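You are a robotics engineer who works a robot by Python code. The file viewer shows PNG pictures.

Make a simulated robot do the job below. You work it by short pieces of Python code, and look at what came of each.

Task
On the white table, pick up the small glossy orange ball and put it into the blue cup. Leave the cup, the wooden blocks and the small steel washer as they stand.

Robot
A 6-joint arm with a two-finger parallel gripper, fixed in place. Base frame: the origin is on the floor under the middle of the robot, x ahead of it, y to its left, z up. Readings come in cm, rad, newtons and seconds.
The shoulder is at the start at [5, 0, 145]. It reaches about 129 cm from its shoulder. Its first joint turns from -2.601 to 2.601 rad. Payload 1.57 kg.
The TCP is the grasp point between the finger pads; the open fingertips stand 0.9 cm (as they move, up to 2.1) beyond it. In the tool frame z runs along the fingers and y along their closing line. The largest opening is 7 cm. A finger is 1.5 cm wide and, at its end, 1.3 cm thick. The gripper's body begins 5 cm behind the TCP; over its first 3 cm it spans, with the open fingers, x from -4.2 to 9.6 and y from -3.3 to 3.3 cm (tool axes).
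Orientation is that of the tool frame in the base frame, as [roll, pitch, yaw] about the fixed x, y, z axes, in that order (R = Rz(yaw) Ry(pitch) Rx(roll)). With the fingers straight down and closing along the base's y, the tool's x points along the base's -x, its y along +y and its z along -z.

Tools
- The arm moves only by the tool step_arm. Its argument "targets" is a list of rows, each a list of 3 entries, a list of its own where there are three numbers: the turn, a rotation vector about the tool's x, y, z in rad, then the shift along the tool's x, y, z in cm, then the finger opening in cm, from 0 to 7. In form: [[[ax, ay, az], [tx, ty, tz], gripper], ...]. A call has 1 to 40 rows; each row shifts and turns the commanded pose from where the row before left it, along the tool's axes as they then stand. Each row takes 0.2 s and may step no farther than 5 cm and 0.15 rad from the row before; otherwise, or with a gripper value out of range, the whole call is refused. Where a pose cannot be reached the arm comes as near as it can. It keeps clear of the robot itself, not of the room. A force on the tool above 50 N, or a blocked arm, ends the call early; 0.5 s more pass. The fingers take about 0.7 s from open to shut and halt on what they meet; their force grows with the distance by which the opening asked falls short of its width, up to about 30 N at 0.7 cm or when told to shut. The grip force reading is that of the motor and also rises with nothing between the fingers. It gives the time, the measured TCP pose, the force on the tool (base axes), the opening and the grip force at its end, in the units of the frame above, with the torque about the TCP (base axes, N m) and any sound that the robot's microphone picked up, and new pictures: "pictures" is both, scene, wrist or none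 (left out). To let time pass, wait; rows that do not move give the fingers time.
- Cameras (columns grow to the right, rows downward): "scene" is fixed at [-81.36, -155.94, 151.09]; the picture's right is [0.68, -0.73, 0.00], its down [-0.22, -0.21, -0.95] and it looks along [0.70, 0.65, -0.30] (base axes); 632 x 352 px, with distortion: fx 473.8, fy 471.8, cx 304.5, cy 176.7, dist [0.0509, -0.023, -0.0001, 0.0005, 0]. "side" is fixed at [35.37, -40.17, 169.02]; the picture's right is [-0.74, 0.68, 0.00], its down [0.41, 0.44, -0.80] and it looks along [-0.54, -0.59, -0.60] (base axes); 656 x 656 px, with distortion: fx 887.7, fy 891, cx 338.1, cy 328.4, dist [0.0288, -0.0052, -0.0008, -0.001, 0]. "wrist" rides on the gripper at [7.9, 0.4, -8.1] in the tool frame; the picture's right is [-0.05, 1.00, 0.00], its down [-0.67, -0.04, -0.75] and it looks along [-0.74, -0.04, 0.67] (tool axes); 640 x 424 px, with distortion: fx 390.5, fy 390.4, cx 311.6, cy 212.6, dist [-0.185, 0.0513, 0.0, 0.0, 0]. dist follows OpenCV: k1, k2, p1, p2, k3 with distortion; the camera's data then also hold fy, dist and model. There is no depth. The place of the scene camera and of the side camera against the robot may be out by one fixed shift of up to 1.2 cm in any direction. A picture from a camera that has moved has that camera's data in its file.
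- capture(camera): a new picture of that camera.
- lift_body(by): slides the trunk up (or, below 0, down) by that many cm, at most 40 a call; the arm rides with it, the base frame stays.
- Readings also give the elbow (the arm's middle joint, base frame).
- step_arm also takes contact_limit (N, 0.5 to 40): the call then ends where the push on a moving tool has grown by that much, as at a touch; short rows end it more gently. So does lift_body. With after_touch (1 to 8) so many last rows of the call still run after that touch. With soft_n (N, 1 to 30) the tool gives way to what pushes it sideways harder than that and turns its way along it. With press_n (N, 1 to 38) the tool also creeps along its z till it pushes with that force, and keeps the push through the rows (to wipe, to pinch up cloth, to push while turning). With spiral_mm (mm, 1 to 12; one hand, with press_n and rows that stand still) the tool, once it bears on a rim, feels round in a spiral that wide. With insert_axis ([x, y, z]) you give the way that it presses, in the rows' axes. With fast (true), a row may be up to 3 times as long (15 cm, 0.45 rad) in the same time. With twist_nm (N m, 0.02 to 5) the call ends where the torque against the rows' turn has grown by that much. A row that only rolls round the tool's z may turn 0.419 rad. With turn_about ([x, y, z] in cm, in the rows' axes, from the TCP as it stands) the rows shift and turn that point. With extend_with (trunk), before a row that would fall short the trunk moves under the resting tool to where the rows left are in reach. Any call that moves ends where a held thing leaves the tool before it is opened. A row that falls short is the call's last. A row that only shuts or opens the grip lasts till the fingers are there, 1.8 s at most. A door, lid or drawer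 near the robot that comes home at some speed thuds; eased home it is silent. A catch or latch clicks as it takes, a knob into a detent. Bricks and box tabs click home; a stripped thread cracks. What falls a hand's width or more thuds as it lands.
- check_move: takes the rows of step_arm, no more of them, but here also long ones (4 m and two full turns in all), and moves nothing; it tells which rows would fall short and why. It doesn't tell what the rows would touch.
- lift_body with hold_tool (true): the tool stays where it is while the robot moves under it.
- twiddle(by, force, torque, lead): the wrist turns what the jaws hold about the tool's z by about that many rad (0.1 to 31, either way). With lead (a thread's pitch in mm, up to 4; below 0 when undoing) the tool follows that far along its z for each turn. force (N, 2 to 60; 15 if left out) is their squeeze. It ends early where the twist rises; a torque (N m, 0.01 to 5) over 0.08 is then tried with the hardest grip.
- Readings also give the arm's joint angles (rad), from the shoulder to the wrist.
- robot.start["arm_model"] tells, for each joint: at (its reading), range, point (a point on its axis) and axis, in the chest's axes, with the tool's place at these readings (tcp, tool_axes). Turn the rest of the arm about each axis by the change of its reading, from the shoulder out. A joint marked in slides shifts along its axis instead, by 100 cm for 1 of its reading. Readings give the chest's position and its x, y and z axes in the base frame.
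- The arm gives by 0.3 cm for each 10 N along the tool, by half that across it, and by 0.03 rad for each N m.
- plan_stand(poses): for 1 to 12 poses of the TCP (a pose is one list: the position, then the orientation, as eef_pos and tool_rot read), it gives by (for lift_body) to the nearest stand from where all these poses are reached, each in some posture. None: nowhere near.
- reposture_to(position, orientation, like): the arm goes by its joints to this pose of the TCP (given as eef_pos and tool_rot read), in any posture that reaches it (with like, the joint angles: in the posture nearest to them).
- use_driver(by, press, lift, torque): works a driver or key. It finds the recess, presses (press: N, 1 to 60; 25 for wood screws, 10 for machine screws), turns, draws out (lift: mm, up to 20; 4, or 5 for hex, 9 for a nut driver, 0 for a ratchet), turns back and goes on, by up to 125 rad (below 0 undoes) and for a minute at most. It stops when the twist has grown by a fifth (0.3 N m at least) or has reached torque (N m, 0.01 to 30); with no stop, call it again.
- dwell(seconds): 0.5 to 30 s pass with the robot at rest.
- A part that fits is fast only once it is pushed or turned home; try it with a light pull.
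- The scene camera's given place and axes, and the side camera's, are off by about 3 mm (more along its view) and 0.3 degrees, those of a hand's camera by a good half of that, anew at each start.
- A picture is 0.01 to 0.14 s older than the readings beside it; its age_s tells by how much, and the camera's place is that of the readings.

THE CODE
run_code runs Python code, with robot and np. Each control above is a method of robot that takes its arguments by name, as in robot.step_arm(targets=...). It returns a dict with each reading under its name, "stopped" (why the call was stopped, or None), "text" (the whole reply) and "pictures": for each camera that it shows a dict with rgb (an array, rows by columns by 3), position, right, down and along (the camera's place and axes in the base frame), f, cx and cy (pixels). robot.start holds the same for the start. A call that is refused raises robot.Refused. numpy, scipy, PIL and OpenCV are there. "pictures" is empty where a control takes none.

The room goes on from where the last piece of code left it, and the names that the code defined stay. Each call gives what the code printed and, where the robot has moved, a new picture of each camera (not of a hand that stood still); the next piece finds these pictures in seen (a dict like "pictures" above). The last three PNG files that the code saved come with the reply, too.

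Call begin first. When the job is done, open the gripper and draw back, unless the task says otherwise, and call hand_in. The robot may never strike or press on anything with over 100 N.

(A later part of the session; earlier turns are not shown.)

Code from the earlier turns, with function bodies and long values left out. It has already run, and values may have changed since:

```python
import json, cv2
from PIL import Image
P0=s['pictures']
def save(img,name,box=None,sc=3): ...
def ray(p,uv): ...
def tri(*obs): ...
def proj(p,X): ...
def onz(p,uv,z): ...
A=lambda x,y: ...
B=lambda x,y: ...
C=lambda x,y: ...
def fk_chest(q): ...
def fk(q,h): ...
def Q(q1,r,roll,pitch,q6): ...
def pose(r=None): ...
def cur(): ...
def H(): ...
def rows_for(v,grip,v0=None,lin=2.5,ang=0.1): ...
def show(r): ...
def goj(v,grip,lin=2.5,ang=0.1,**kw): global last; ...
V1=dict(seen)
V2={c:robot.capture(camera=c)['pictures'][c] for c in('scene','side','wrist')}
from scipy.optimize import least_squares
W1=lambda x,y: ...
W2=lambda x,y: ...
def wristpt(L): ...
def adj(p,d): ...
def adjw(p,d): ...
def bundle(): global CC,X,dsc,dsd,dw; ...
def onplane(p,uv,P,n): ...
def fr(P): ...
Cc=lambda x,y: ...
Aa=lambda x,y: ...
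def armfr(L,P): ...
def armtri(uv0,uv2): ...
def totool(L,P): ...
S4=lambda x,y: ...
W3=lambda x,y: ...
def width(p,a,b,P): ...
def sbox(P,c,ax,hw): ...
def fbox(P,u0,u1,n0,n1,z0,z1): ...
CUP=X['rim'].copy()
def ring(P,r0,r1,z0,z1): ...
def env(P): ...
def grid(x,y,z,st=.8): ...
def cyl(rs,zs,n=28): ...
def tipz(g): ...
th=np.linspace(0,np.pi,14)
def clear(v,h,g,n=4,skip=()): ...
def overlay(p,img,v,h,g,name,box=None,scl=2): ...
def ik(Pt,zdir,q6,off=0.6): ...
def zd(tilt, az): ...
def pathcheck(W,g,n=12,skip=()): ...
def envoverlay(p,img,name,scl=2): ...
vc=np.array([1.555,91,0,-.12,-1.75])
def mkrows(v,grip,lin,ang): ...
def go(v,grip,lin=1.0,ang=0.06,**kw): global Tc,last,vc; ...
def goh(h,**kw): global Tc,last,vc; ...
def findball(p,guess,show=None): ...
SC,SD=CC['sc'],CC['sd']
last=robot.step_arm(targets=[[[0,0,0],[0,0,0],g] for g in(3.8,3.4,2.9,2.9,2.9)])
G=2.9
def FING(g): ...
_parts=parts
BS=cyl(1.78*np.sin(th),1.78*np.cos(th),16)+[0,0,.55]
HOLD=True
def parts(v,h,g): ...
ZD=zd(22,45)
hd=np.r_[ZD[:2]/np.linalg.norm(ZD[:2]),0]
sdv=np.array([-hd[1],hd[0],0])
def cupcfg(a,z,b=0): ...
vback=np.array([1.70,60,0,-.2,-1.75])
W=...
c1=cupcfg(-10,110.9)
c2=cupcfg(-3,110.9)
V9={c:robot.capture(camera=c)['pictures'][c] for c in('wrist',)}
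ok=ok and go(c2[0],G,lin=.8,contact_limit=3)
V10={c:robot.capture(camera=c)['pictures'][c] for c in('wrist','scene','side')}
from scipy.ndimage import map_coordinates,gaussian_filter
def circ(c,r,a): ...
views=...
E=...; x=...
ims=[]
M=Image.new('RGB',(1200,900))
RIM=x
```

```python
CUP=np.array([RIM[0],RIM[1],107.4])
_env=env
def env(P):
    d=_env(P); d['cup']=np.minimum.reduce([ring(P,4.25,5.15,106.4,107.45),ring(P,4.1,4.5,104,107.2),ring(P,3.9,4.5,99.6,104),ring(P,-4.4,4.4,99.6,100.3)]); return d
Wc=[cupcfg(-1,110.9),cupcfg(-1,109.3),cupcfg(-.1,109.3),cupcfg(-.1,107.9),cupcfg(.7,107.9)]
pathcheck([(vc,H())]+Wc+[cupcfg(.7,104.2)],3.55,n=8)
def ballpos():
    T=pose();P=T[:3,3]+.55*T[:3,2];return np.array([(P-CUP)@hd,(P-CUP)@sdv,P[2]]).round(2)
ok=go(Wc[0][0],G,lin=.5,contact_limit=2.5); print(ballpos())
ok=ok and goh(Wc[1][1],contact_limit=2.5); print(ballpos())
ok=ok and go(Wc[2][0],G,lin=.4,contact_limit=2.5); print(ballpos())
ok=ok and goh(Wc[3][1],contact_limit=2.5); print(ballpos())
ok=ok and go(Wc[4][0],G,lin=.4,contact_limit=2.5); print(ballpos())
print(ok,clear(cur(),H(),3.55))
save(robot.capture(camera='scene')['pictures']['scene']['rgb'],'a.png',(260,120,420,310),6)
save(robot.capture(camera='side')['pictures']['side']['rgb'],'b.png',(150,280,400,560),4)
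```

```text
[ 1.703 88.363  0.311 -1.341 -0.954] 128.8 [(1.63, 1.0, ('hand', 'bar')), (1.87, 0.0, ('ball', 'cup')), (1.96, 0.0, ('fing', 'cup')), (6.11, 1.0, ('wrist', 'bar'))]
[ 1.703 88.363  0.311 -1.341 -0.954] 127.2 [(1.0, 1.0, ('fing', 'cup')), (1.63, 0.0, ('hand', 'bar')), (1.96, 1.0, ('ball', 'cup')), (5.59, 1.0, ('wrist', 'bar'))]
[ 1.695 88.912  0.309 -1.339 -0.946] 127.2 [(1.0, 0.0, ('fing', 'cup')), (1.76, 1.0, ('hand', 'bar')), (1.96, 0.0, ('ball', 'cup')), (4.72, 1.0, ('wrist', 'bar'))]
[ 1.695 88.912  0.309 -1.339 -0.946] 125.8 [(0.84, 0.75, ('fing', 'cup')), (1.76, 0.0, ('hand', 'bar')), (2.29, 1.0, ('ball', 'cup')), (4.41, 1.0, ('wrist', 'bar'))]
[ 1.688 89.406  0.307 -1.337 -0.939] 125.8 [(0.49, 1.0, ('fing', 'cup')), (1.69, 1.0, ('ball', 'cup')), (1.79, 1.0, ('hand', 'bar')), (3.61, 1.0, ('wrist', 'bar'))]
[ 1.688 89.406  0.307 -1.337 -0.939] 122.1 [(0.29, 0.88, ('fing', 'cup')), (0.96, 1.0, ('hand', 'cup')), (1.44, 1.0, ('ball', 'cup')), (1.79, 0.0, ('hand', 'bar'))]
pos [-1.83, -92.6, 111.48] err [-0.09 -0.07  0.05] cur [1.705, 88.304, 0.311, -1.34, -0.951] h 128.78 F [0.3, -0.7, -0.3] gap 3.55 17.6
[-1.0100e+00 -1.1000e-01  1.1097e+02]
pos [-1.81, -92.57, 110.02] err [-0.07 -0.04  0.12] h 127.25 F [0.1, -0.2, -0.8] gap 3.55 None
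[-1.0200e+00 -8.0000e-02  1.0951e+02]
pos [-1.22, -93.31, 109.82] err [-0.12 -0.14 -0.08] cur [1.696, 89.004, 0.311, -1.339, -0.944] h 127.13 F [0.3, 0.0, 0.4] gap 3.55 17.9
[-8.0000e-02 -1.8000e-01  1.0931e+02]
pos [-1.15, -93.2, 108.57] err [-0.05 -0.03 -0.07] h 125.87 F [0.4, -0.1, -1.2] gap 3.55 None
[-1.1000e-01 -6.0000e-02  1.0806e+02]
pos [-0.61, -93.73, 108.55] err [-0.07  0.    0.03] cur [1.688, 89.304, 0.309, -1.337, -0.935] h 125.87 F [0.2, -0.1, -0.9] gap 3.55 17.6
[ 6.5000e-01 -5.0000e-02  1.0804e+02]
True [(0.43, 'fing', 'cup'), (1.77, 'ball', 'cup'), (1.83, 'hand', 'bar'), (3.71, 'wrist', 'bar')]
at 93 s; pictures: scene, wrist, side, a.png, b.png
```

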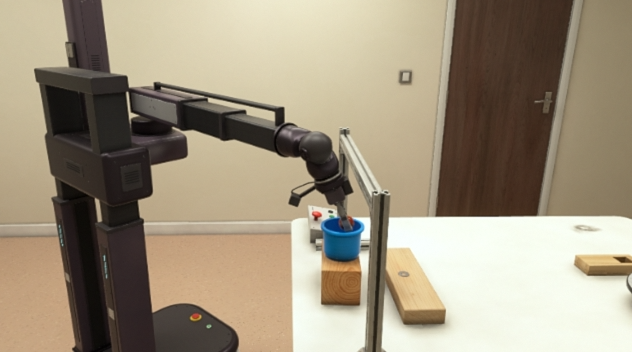

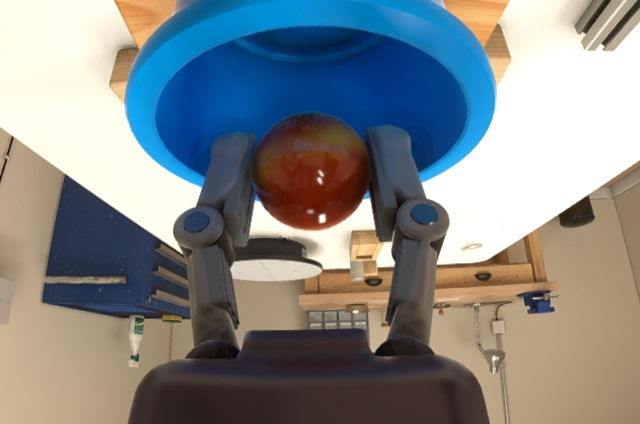

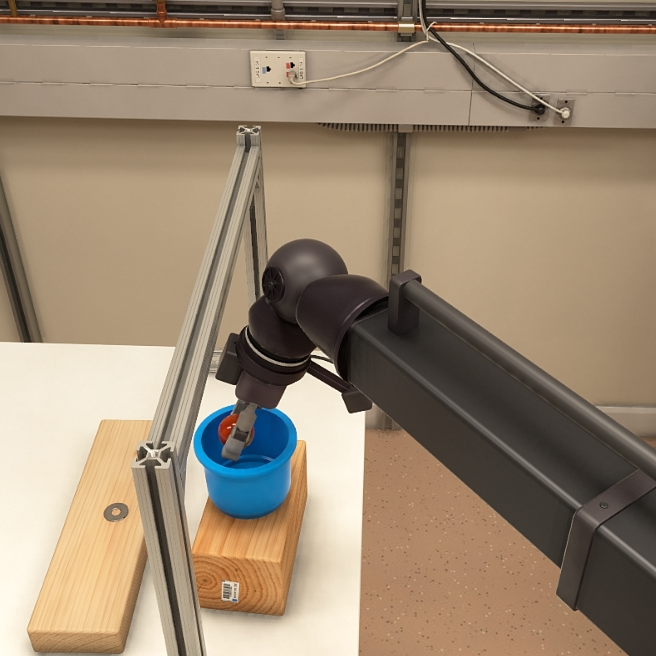

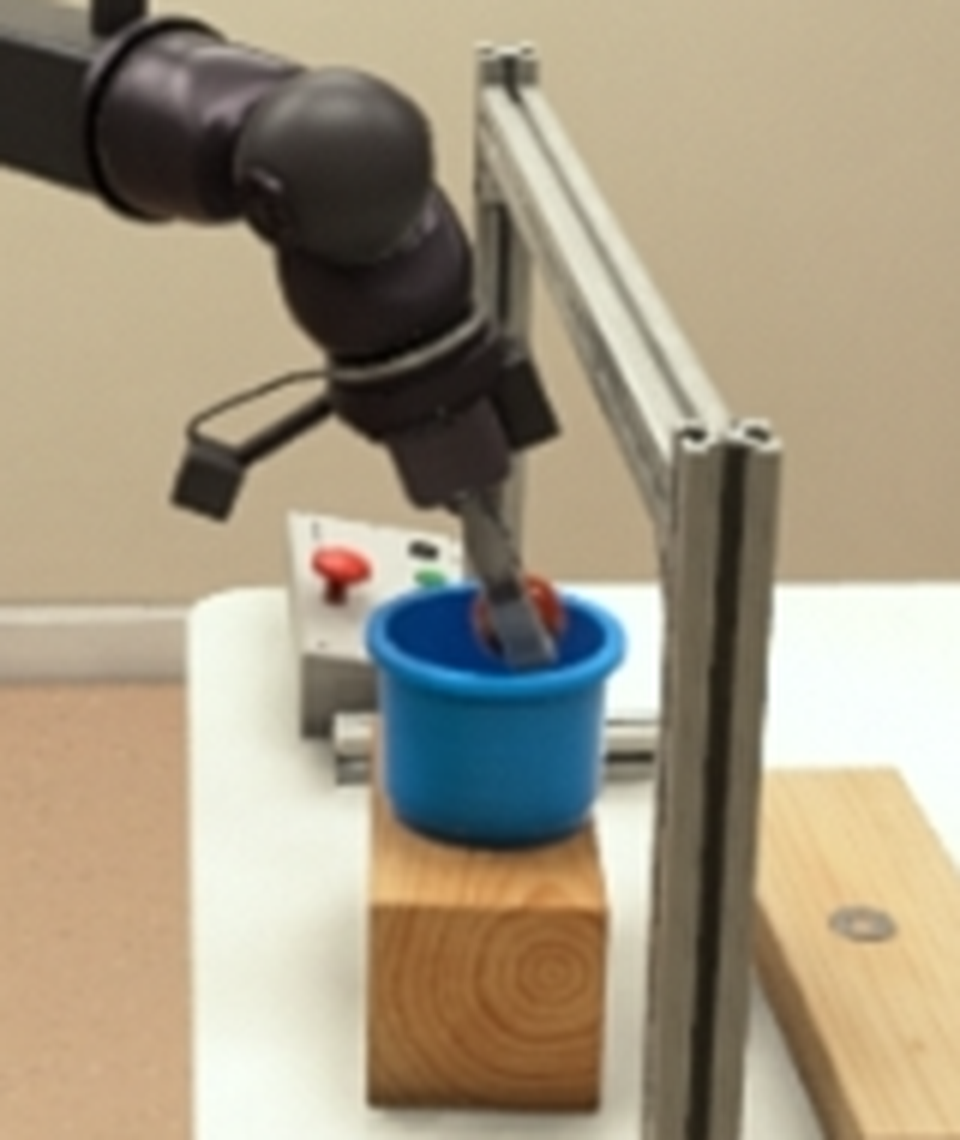

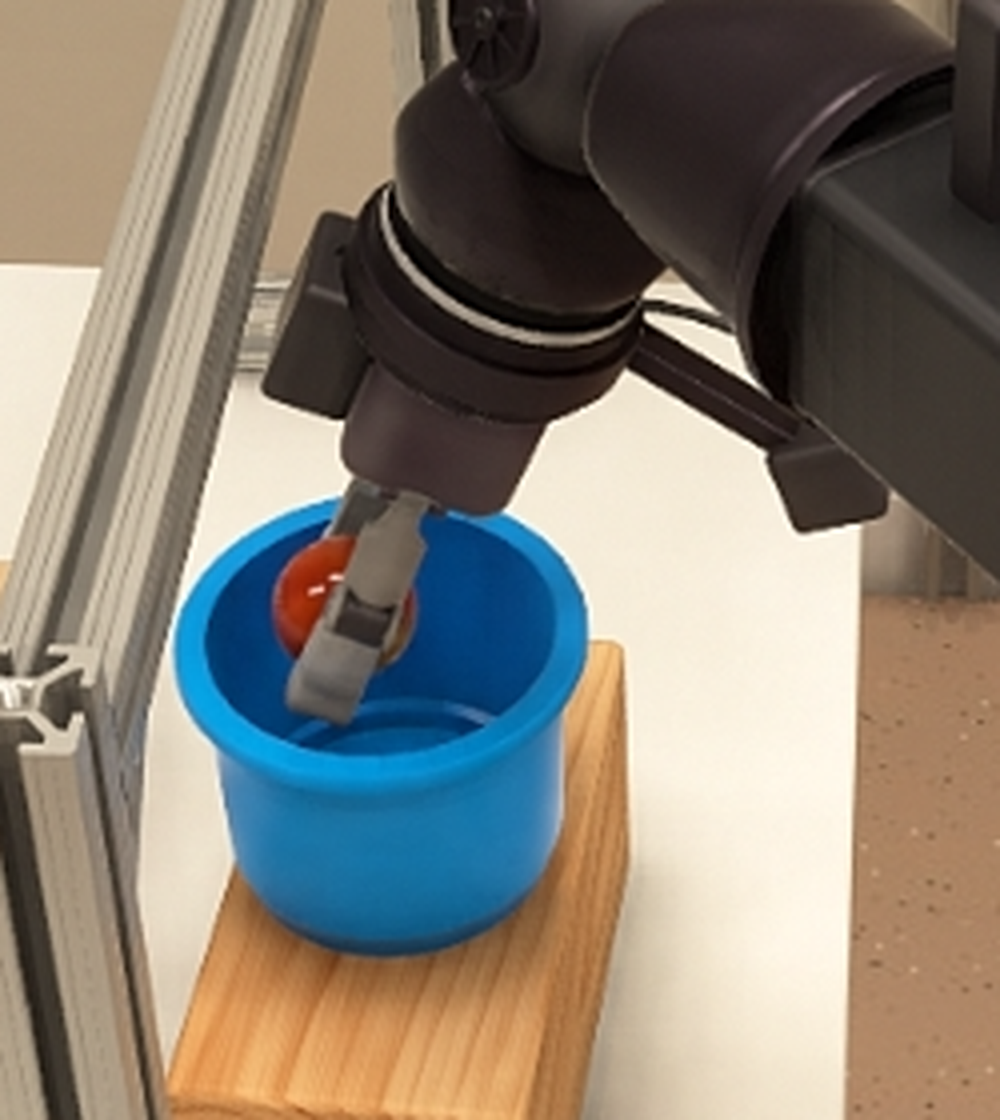

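```python
c=cupcfg(.55,104.0)
ok=go(c[0],G,lin=.4,contact_limit=2.5) and goh(cupcfg(.55,105.5)[1],contact_limit=2); print(ballpos())
ok=ok and goh(c[1],contact_limit=2); print(ballpos())
print(ok,clear(cur(),H(),3.55),clear(cur(),H(),3.9))
save(robot.capture(camera='scene')['pictures']['scene']['rgb'],'a.png',(260,120,420,310),6)
save(robot.capture(camera='side')['pictures']['side']['rgb'],'b.png',(150,280,400,560),4)
```

```text
pos [-0.75, -93.71, 108.65] err [-0.11 -0.08  0.13] cur [1.689, 89.304, 0.309, -1.337, -0.937] h 125.87 F [-0.3, 0.8, -0.7] gap 3.55 17.9
pos [-0.6, -93.71, 106.07] err [ 0.04 -0.08  0.2 ] h 123.22 F [0.1, 0.9, -0.9] gap 3.55 None
[ 6.4000e-01 -3.0000e-02  1.0556e+02]
pos [-0.73, -93.7, 104.66] err [-0.09 -0.07  0.12] h 121.89 F [0.1, 0.1, -1.5] gap 3.55 None
[  0.54  -0.11 104.15]
True [(0.32, 'fing', 'cup'), (0.78, 'hand', 'cup'), (1.55, 'ball', 'cup'), (2.57, 'ball', 'block')] [(0.18, 'fing', 'cup'), (0.78, 'hand', 'cup'), (1.55, 'ball', 'cup'), (2.57, 'ball', 'block')]
at 97 s; pictures: scene, wrist, side, a.png, b.png
```

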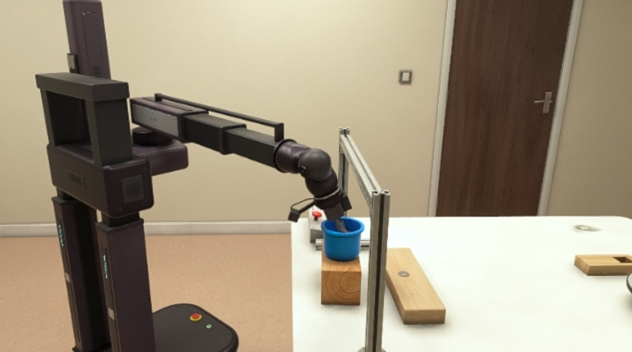

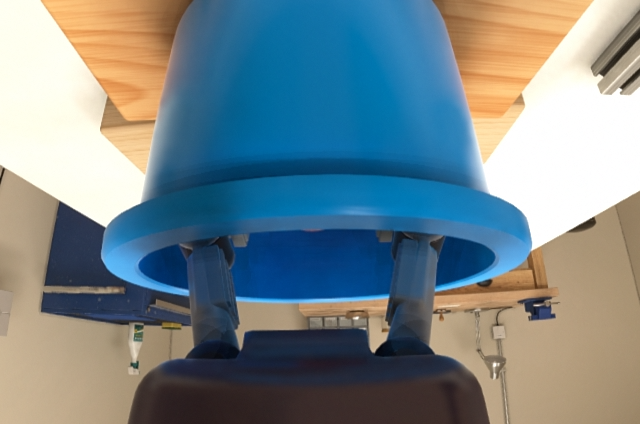

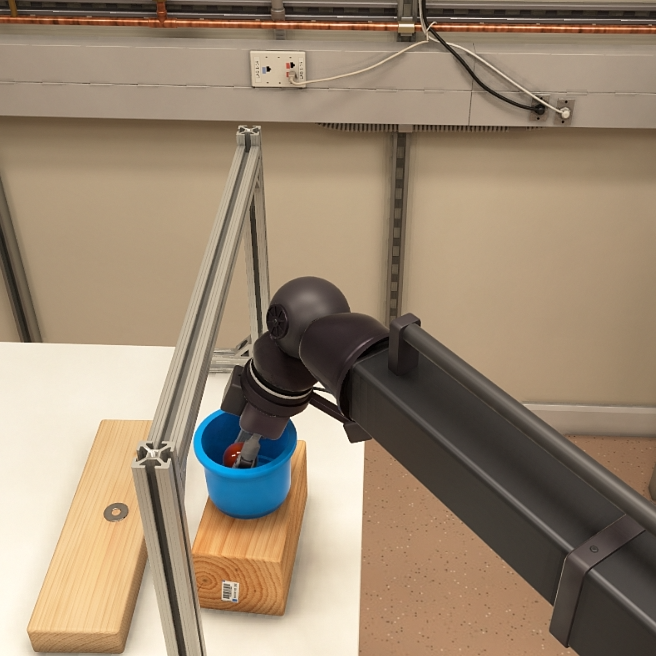

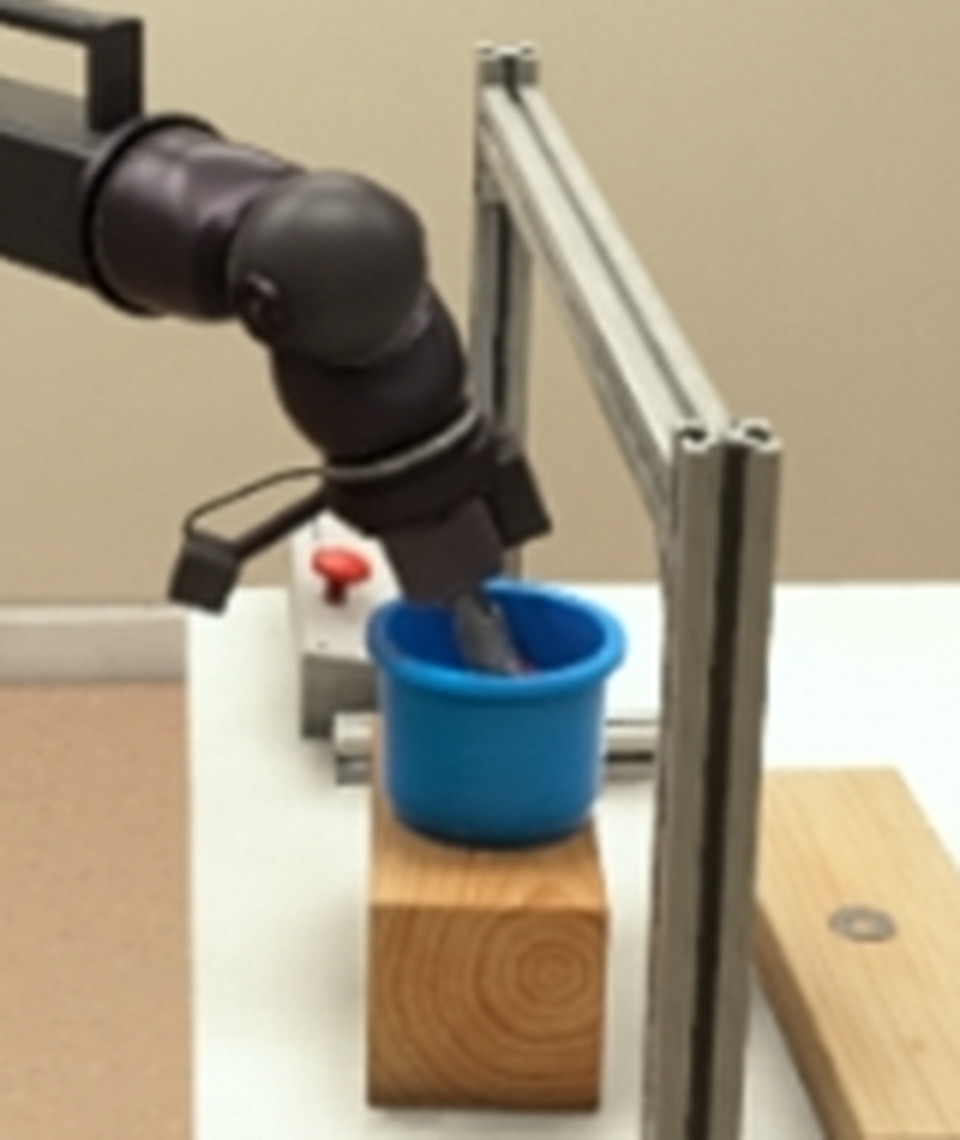

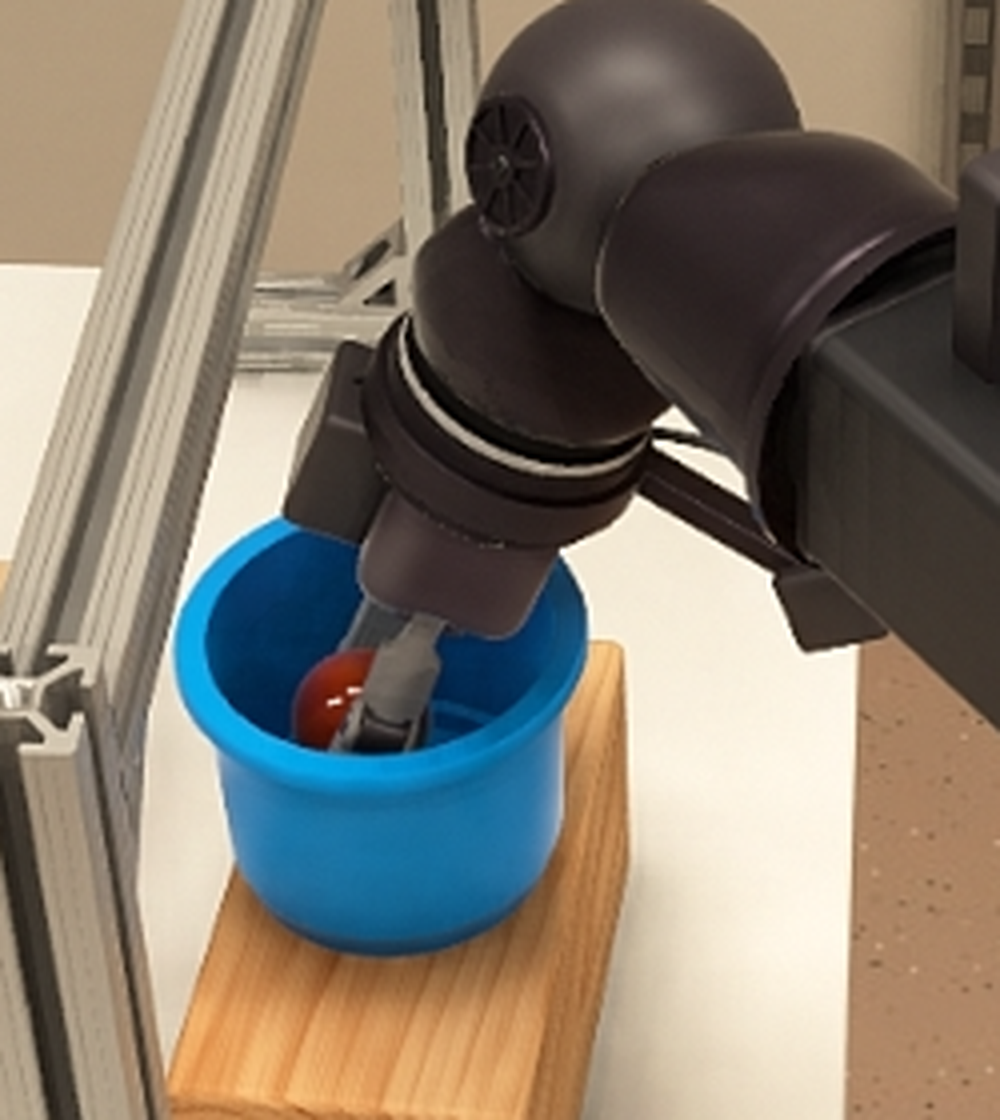

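```python
last=robot.step_arm(targets=[[[0,0,0],[0,0,0],3.95]]*5);print(last['text'])
last=robot.dwell(seconds=1.5);print(last['text'])
save(robot.capture(camera='side')['pictures']['side']['rgb'],'b.png',(150,280,400,560),4)
```

```text
time_s: 98.1
eef_pos: [-0.73, -93.66, 104.65]
tool_rot: [3.138, 0.381, 2.351]
wrist_force: [0.1, -0.1, 0.5]
mean force: [-0.23, -0.22, -0.05]
torque: [0.01, 0.01, 0.0]
finger_gap: 3.97
grasp_force: 0.0
joint angles: [1.689, 0.0, 0.202, 0.211, 0.305, -1.34, -0.935]
elbow: [-4.47, -78.68, 121.72]
joints allow a turn about the tool's z of: [3.84, -1.92]
trunk travel left (down, up): [-71.4, 25.6]
chest position: [-0.05, -0.08, 121.92]
chest axes: [[1.0, 0.0, 0.0003], [0.0, 1.0, 0.0001], [-0.0003, -0.0001, 1.0]]
time_s: 99.6
eef_pos: [-0.73, -93.66, 104.65]
tool_rot: [3.138, 0.381, 2.351]
wrist_force: [-0.7, -0.1, 0.5]
mean force: [-0.07, -0.01, 0.14]
torque: [-0.02, -0.01, -0.03]
finger_gap: 3.97
grasp_force: 0.0
joint angles: [1.689, 0.0, 0.202, 0.211, 0.305, -1.34, -0.935]
elbow: [-4.47, -78.68, 121.72]
trunk travel left (down, up): [-71.4, 25.6]
chest position: [-0.05, -0.08, 121.92]
chest axes: [[1.0, 0.0, 0.0003], [0.0, 1.0, 0.0001], [-0.0003, -0.0001, 1.0]]
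at 100 s; pictures: scene, wrist, side, b.png
```

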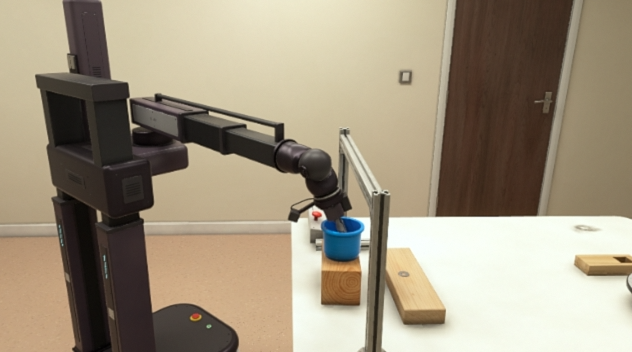

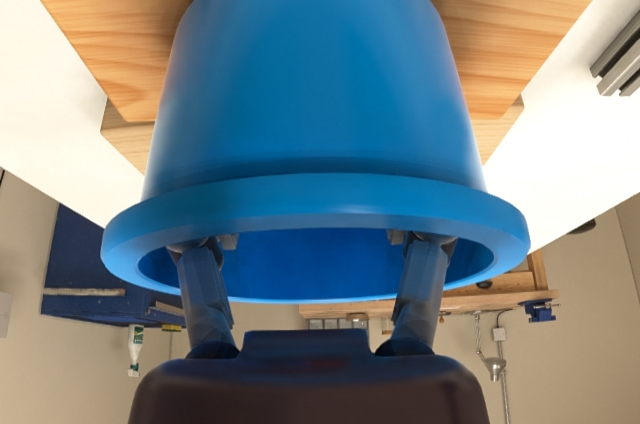

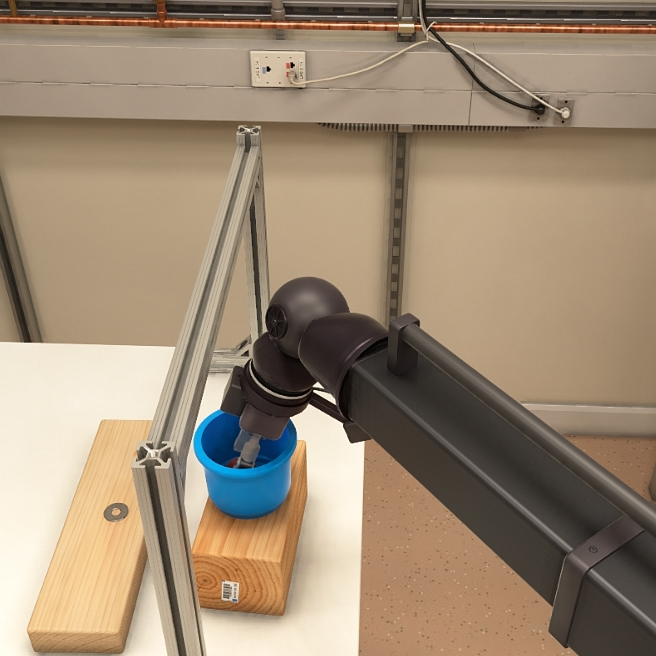

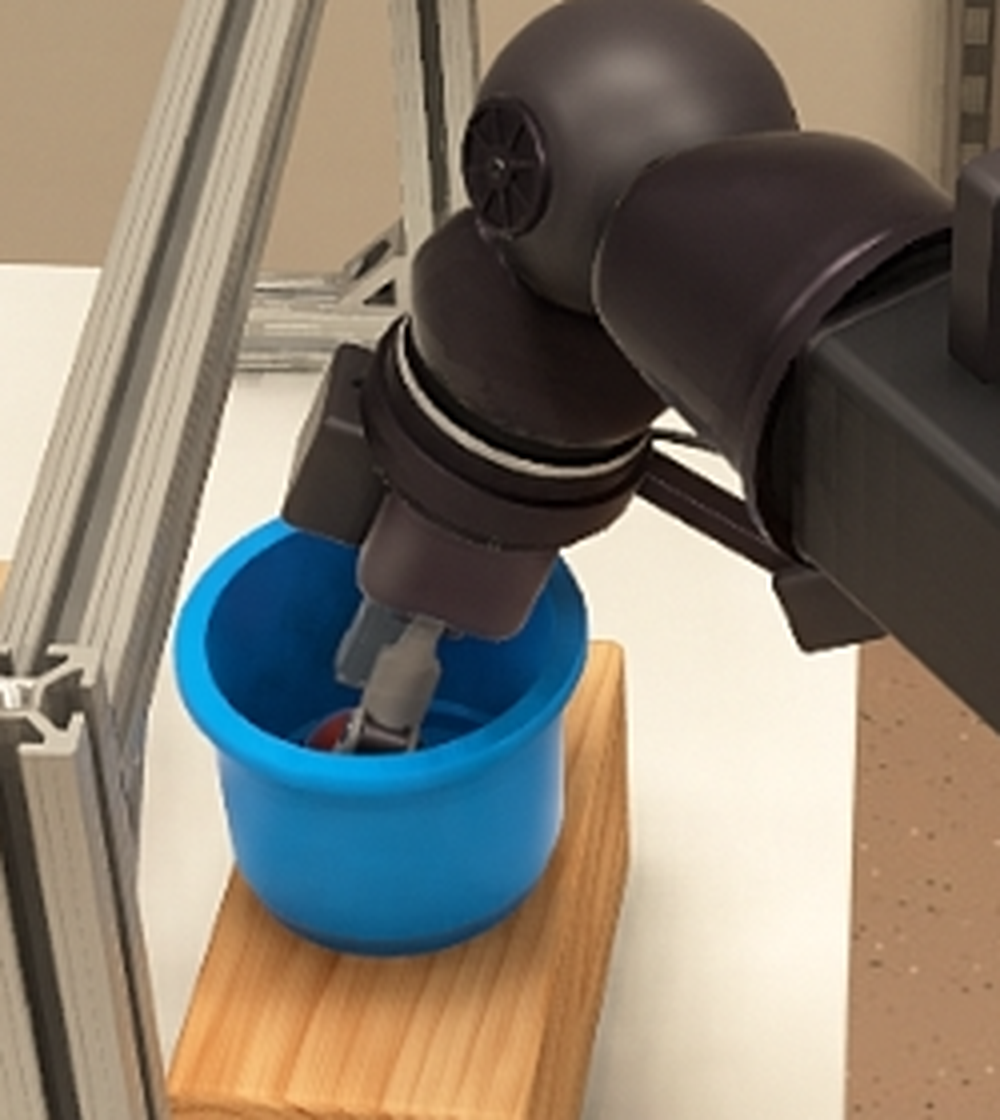

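```python
HOLD=False
ok=(goh(Wc[3][1],contact_limit=2.5) and go(Wc[2][0],3.4,lin=.4,contact_limit=2.5) and goh(Wc[1][1],contact_limit=2.5)
    and go(Wc[0][0]+[.003,-.2,0,0,0],3.4,lin=.4,contact_limit=2.5) and goh(Wc[0][1],contact_limit=2.5) and go(c1[0],3.4,lin=.8,contact_limit=3))
print(ok,clear(cur(),H(),3.4))
if ok:
    vend=c1[0]+[0,-12,0,0,0]
    pathcheck([(vc,H()),(vend,H()),(vend,140)],7,n=6)
    go(vend,7,lin=1.5); goh(140)
    last=robot.dwell(seconds=2)
F={c:robot.capture(camera=c)['pictures'][c] for c in('wrist','scene','side')}
M=Image.new('RGB',(1320,1104//2+20))
for i,p in enumerate((P0['side'],F['side'])): M.paste(Image.fromarray(p['rgb']).crop((0,370,330,656)).resize((660,572),Image.LANCZOS),(660*i,0))
M.save('a.png')
save(F['side']['rgb'],'b.png',(170,380,330,540),5)
```

```text
pos [-0.72, -93.63, 108.49] err [-0.08 -0.    0.1 ] h 125.77 F [-0.1, -0.4, 0.5] gap 3.97 None
pos [-1.08, -93.25, 108.61] err [ 0.02 -0.08  0.19] cur [1.695, 89.004, 0.307, -1.34, -0.941] h 125.79 F [-0.1, 0.1, -0.3] gap 3.37 0.0
pos [-1.2, -93.35, 110.0] err [-0.1  -0.18  0.26] h 127.11 F [0.6, 0.5, 0.1] gap 3.37 None
pos [-2.09, -92.39, 109.92] err [-0.1  -0.08  0.16] cur [1.705, 88.304, 0.309, -1.344, -0.951] h 127.09 F [0.7, -0.4, 0.4] gap 3.37 0.0
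pos [-2.1, -92.48, 111.61] err [-0.11 -0.17  0.02] h 128.92 F [0.4, 0.8, 0.1] gap 3.37 None
pos [-7.99, -86.23, 111.5] err [ 0.09 -0.26 -0.07] cur [1.787, 83.304, 0.326, -1.37, -1.031] h 128.91 F [0.5, -0.1, -0.3] gap 3.37 0.0
True [(4.51, 'fing', 'cup'), (9.78, 'hand', 'bar'), (10.64, 'hand', 'cup'), (10.97, 'fing', 'block')]
[ 1.789 71.002  0.329 -1.368 -1.038] 128.9 [(5.92, 0.0, ('fing', 'cup')), (10.04, 0.0, ('hand', 'bar')), (10.78, 0.0, ('hand', 'cup')), (12.04, 0.0, ('fing', 'block'))]
[ 1.789 71.002  0.329 -1.368 -1.038] 140 [(12.06, 0.0, ('fing', 'cup')), (14.92, 0.0, ('fing', 'ctrl')), (15.9, 0.0, ('hand', 'cup')), (15.92, 0.33, ('hand', 'bar'))]
pos [-5.43, -74.73, 111.59] err [ 0.05 -0.48  0.03] cur [1.785, 71.304, 0.326, -1.37, -1.03] h 128.91 F [0.2, 0.1, -0.2] gap 6.96 0.0
pos [-5.35, -74.48, 122.56] err [ 0.13 -0.23 -0.03] h 139.94 F [0.0, -0.6, -0.2] gap 6.96 None
at 118 s; pictures: scene, wrist, side, a.png, b.png
```

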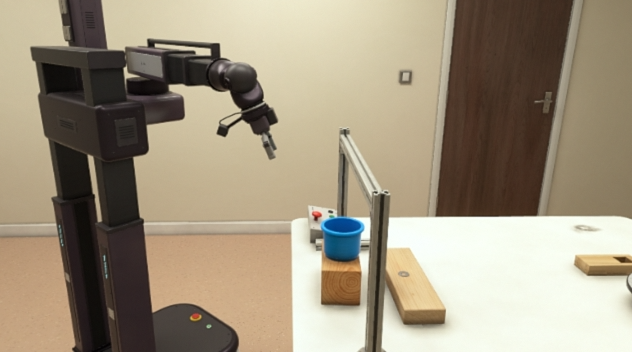

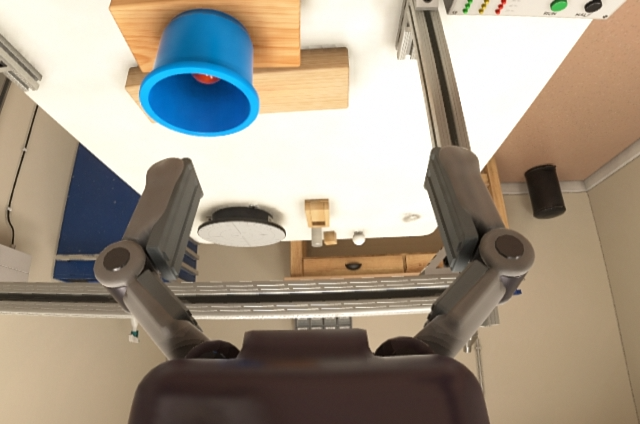

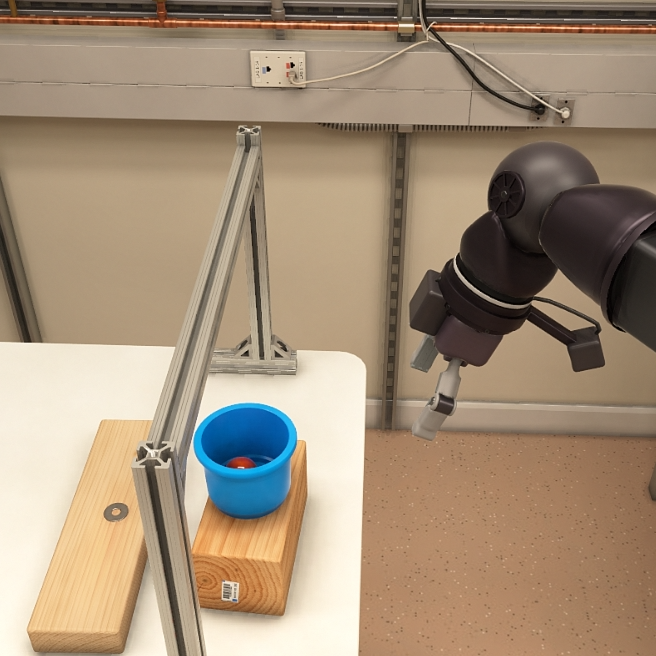

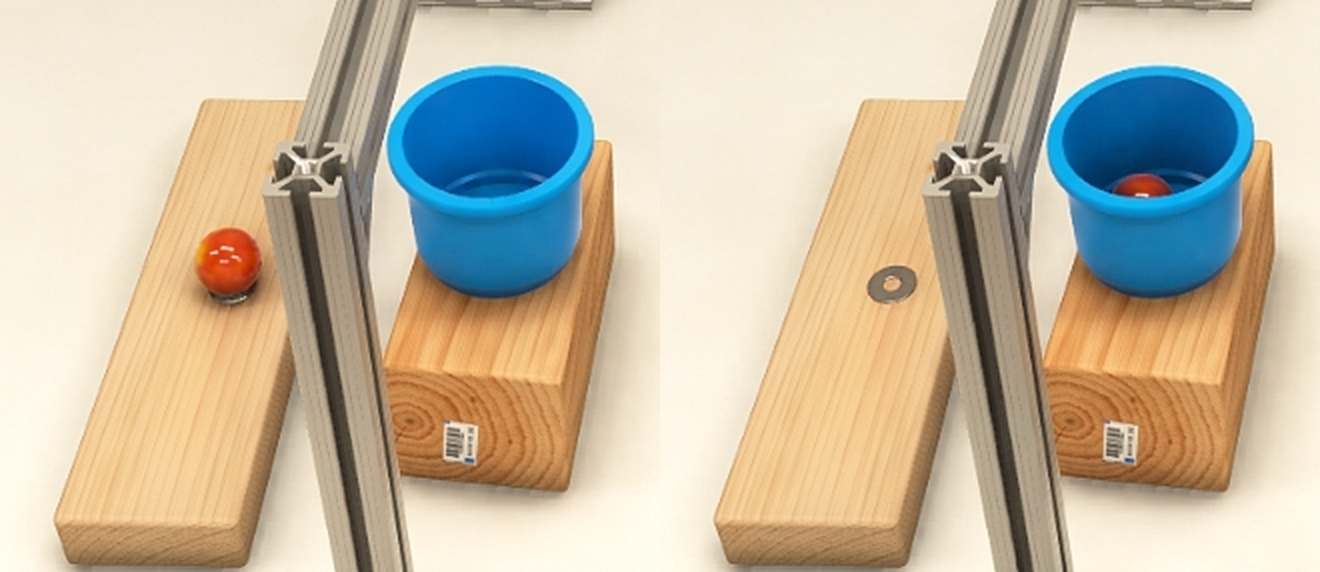

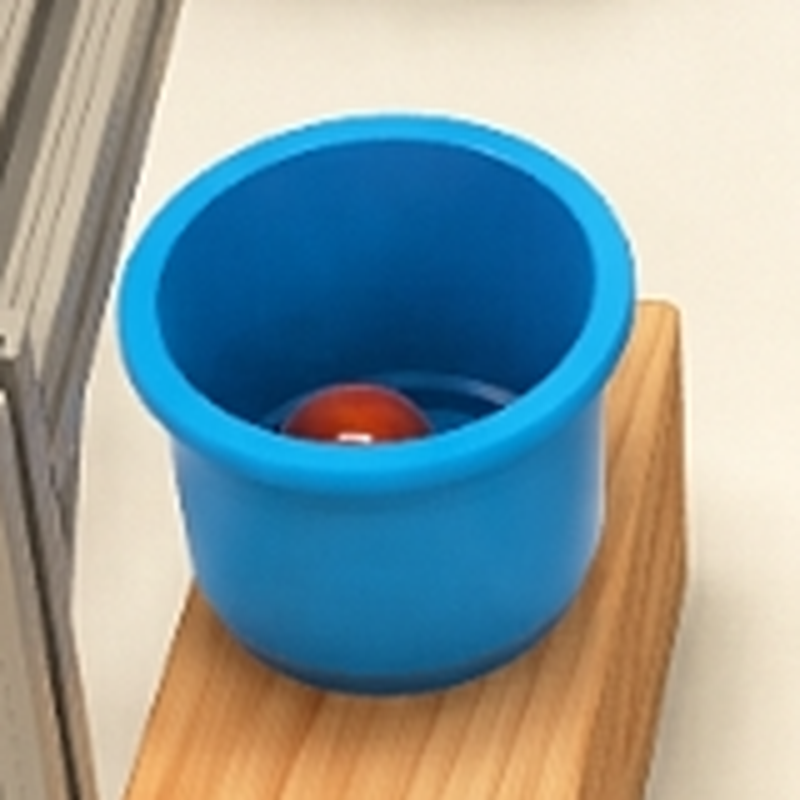

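Request:
hand_in()

```text
Handed in.
```

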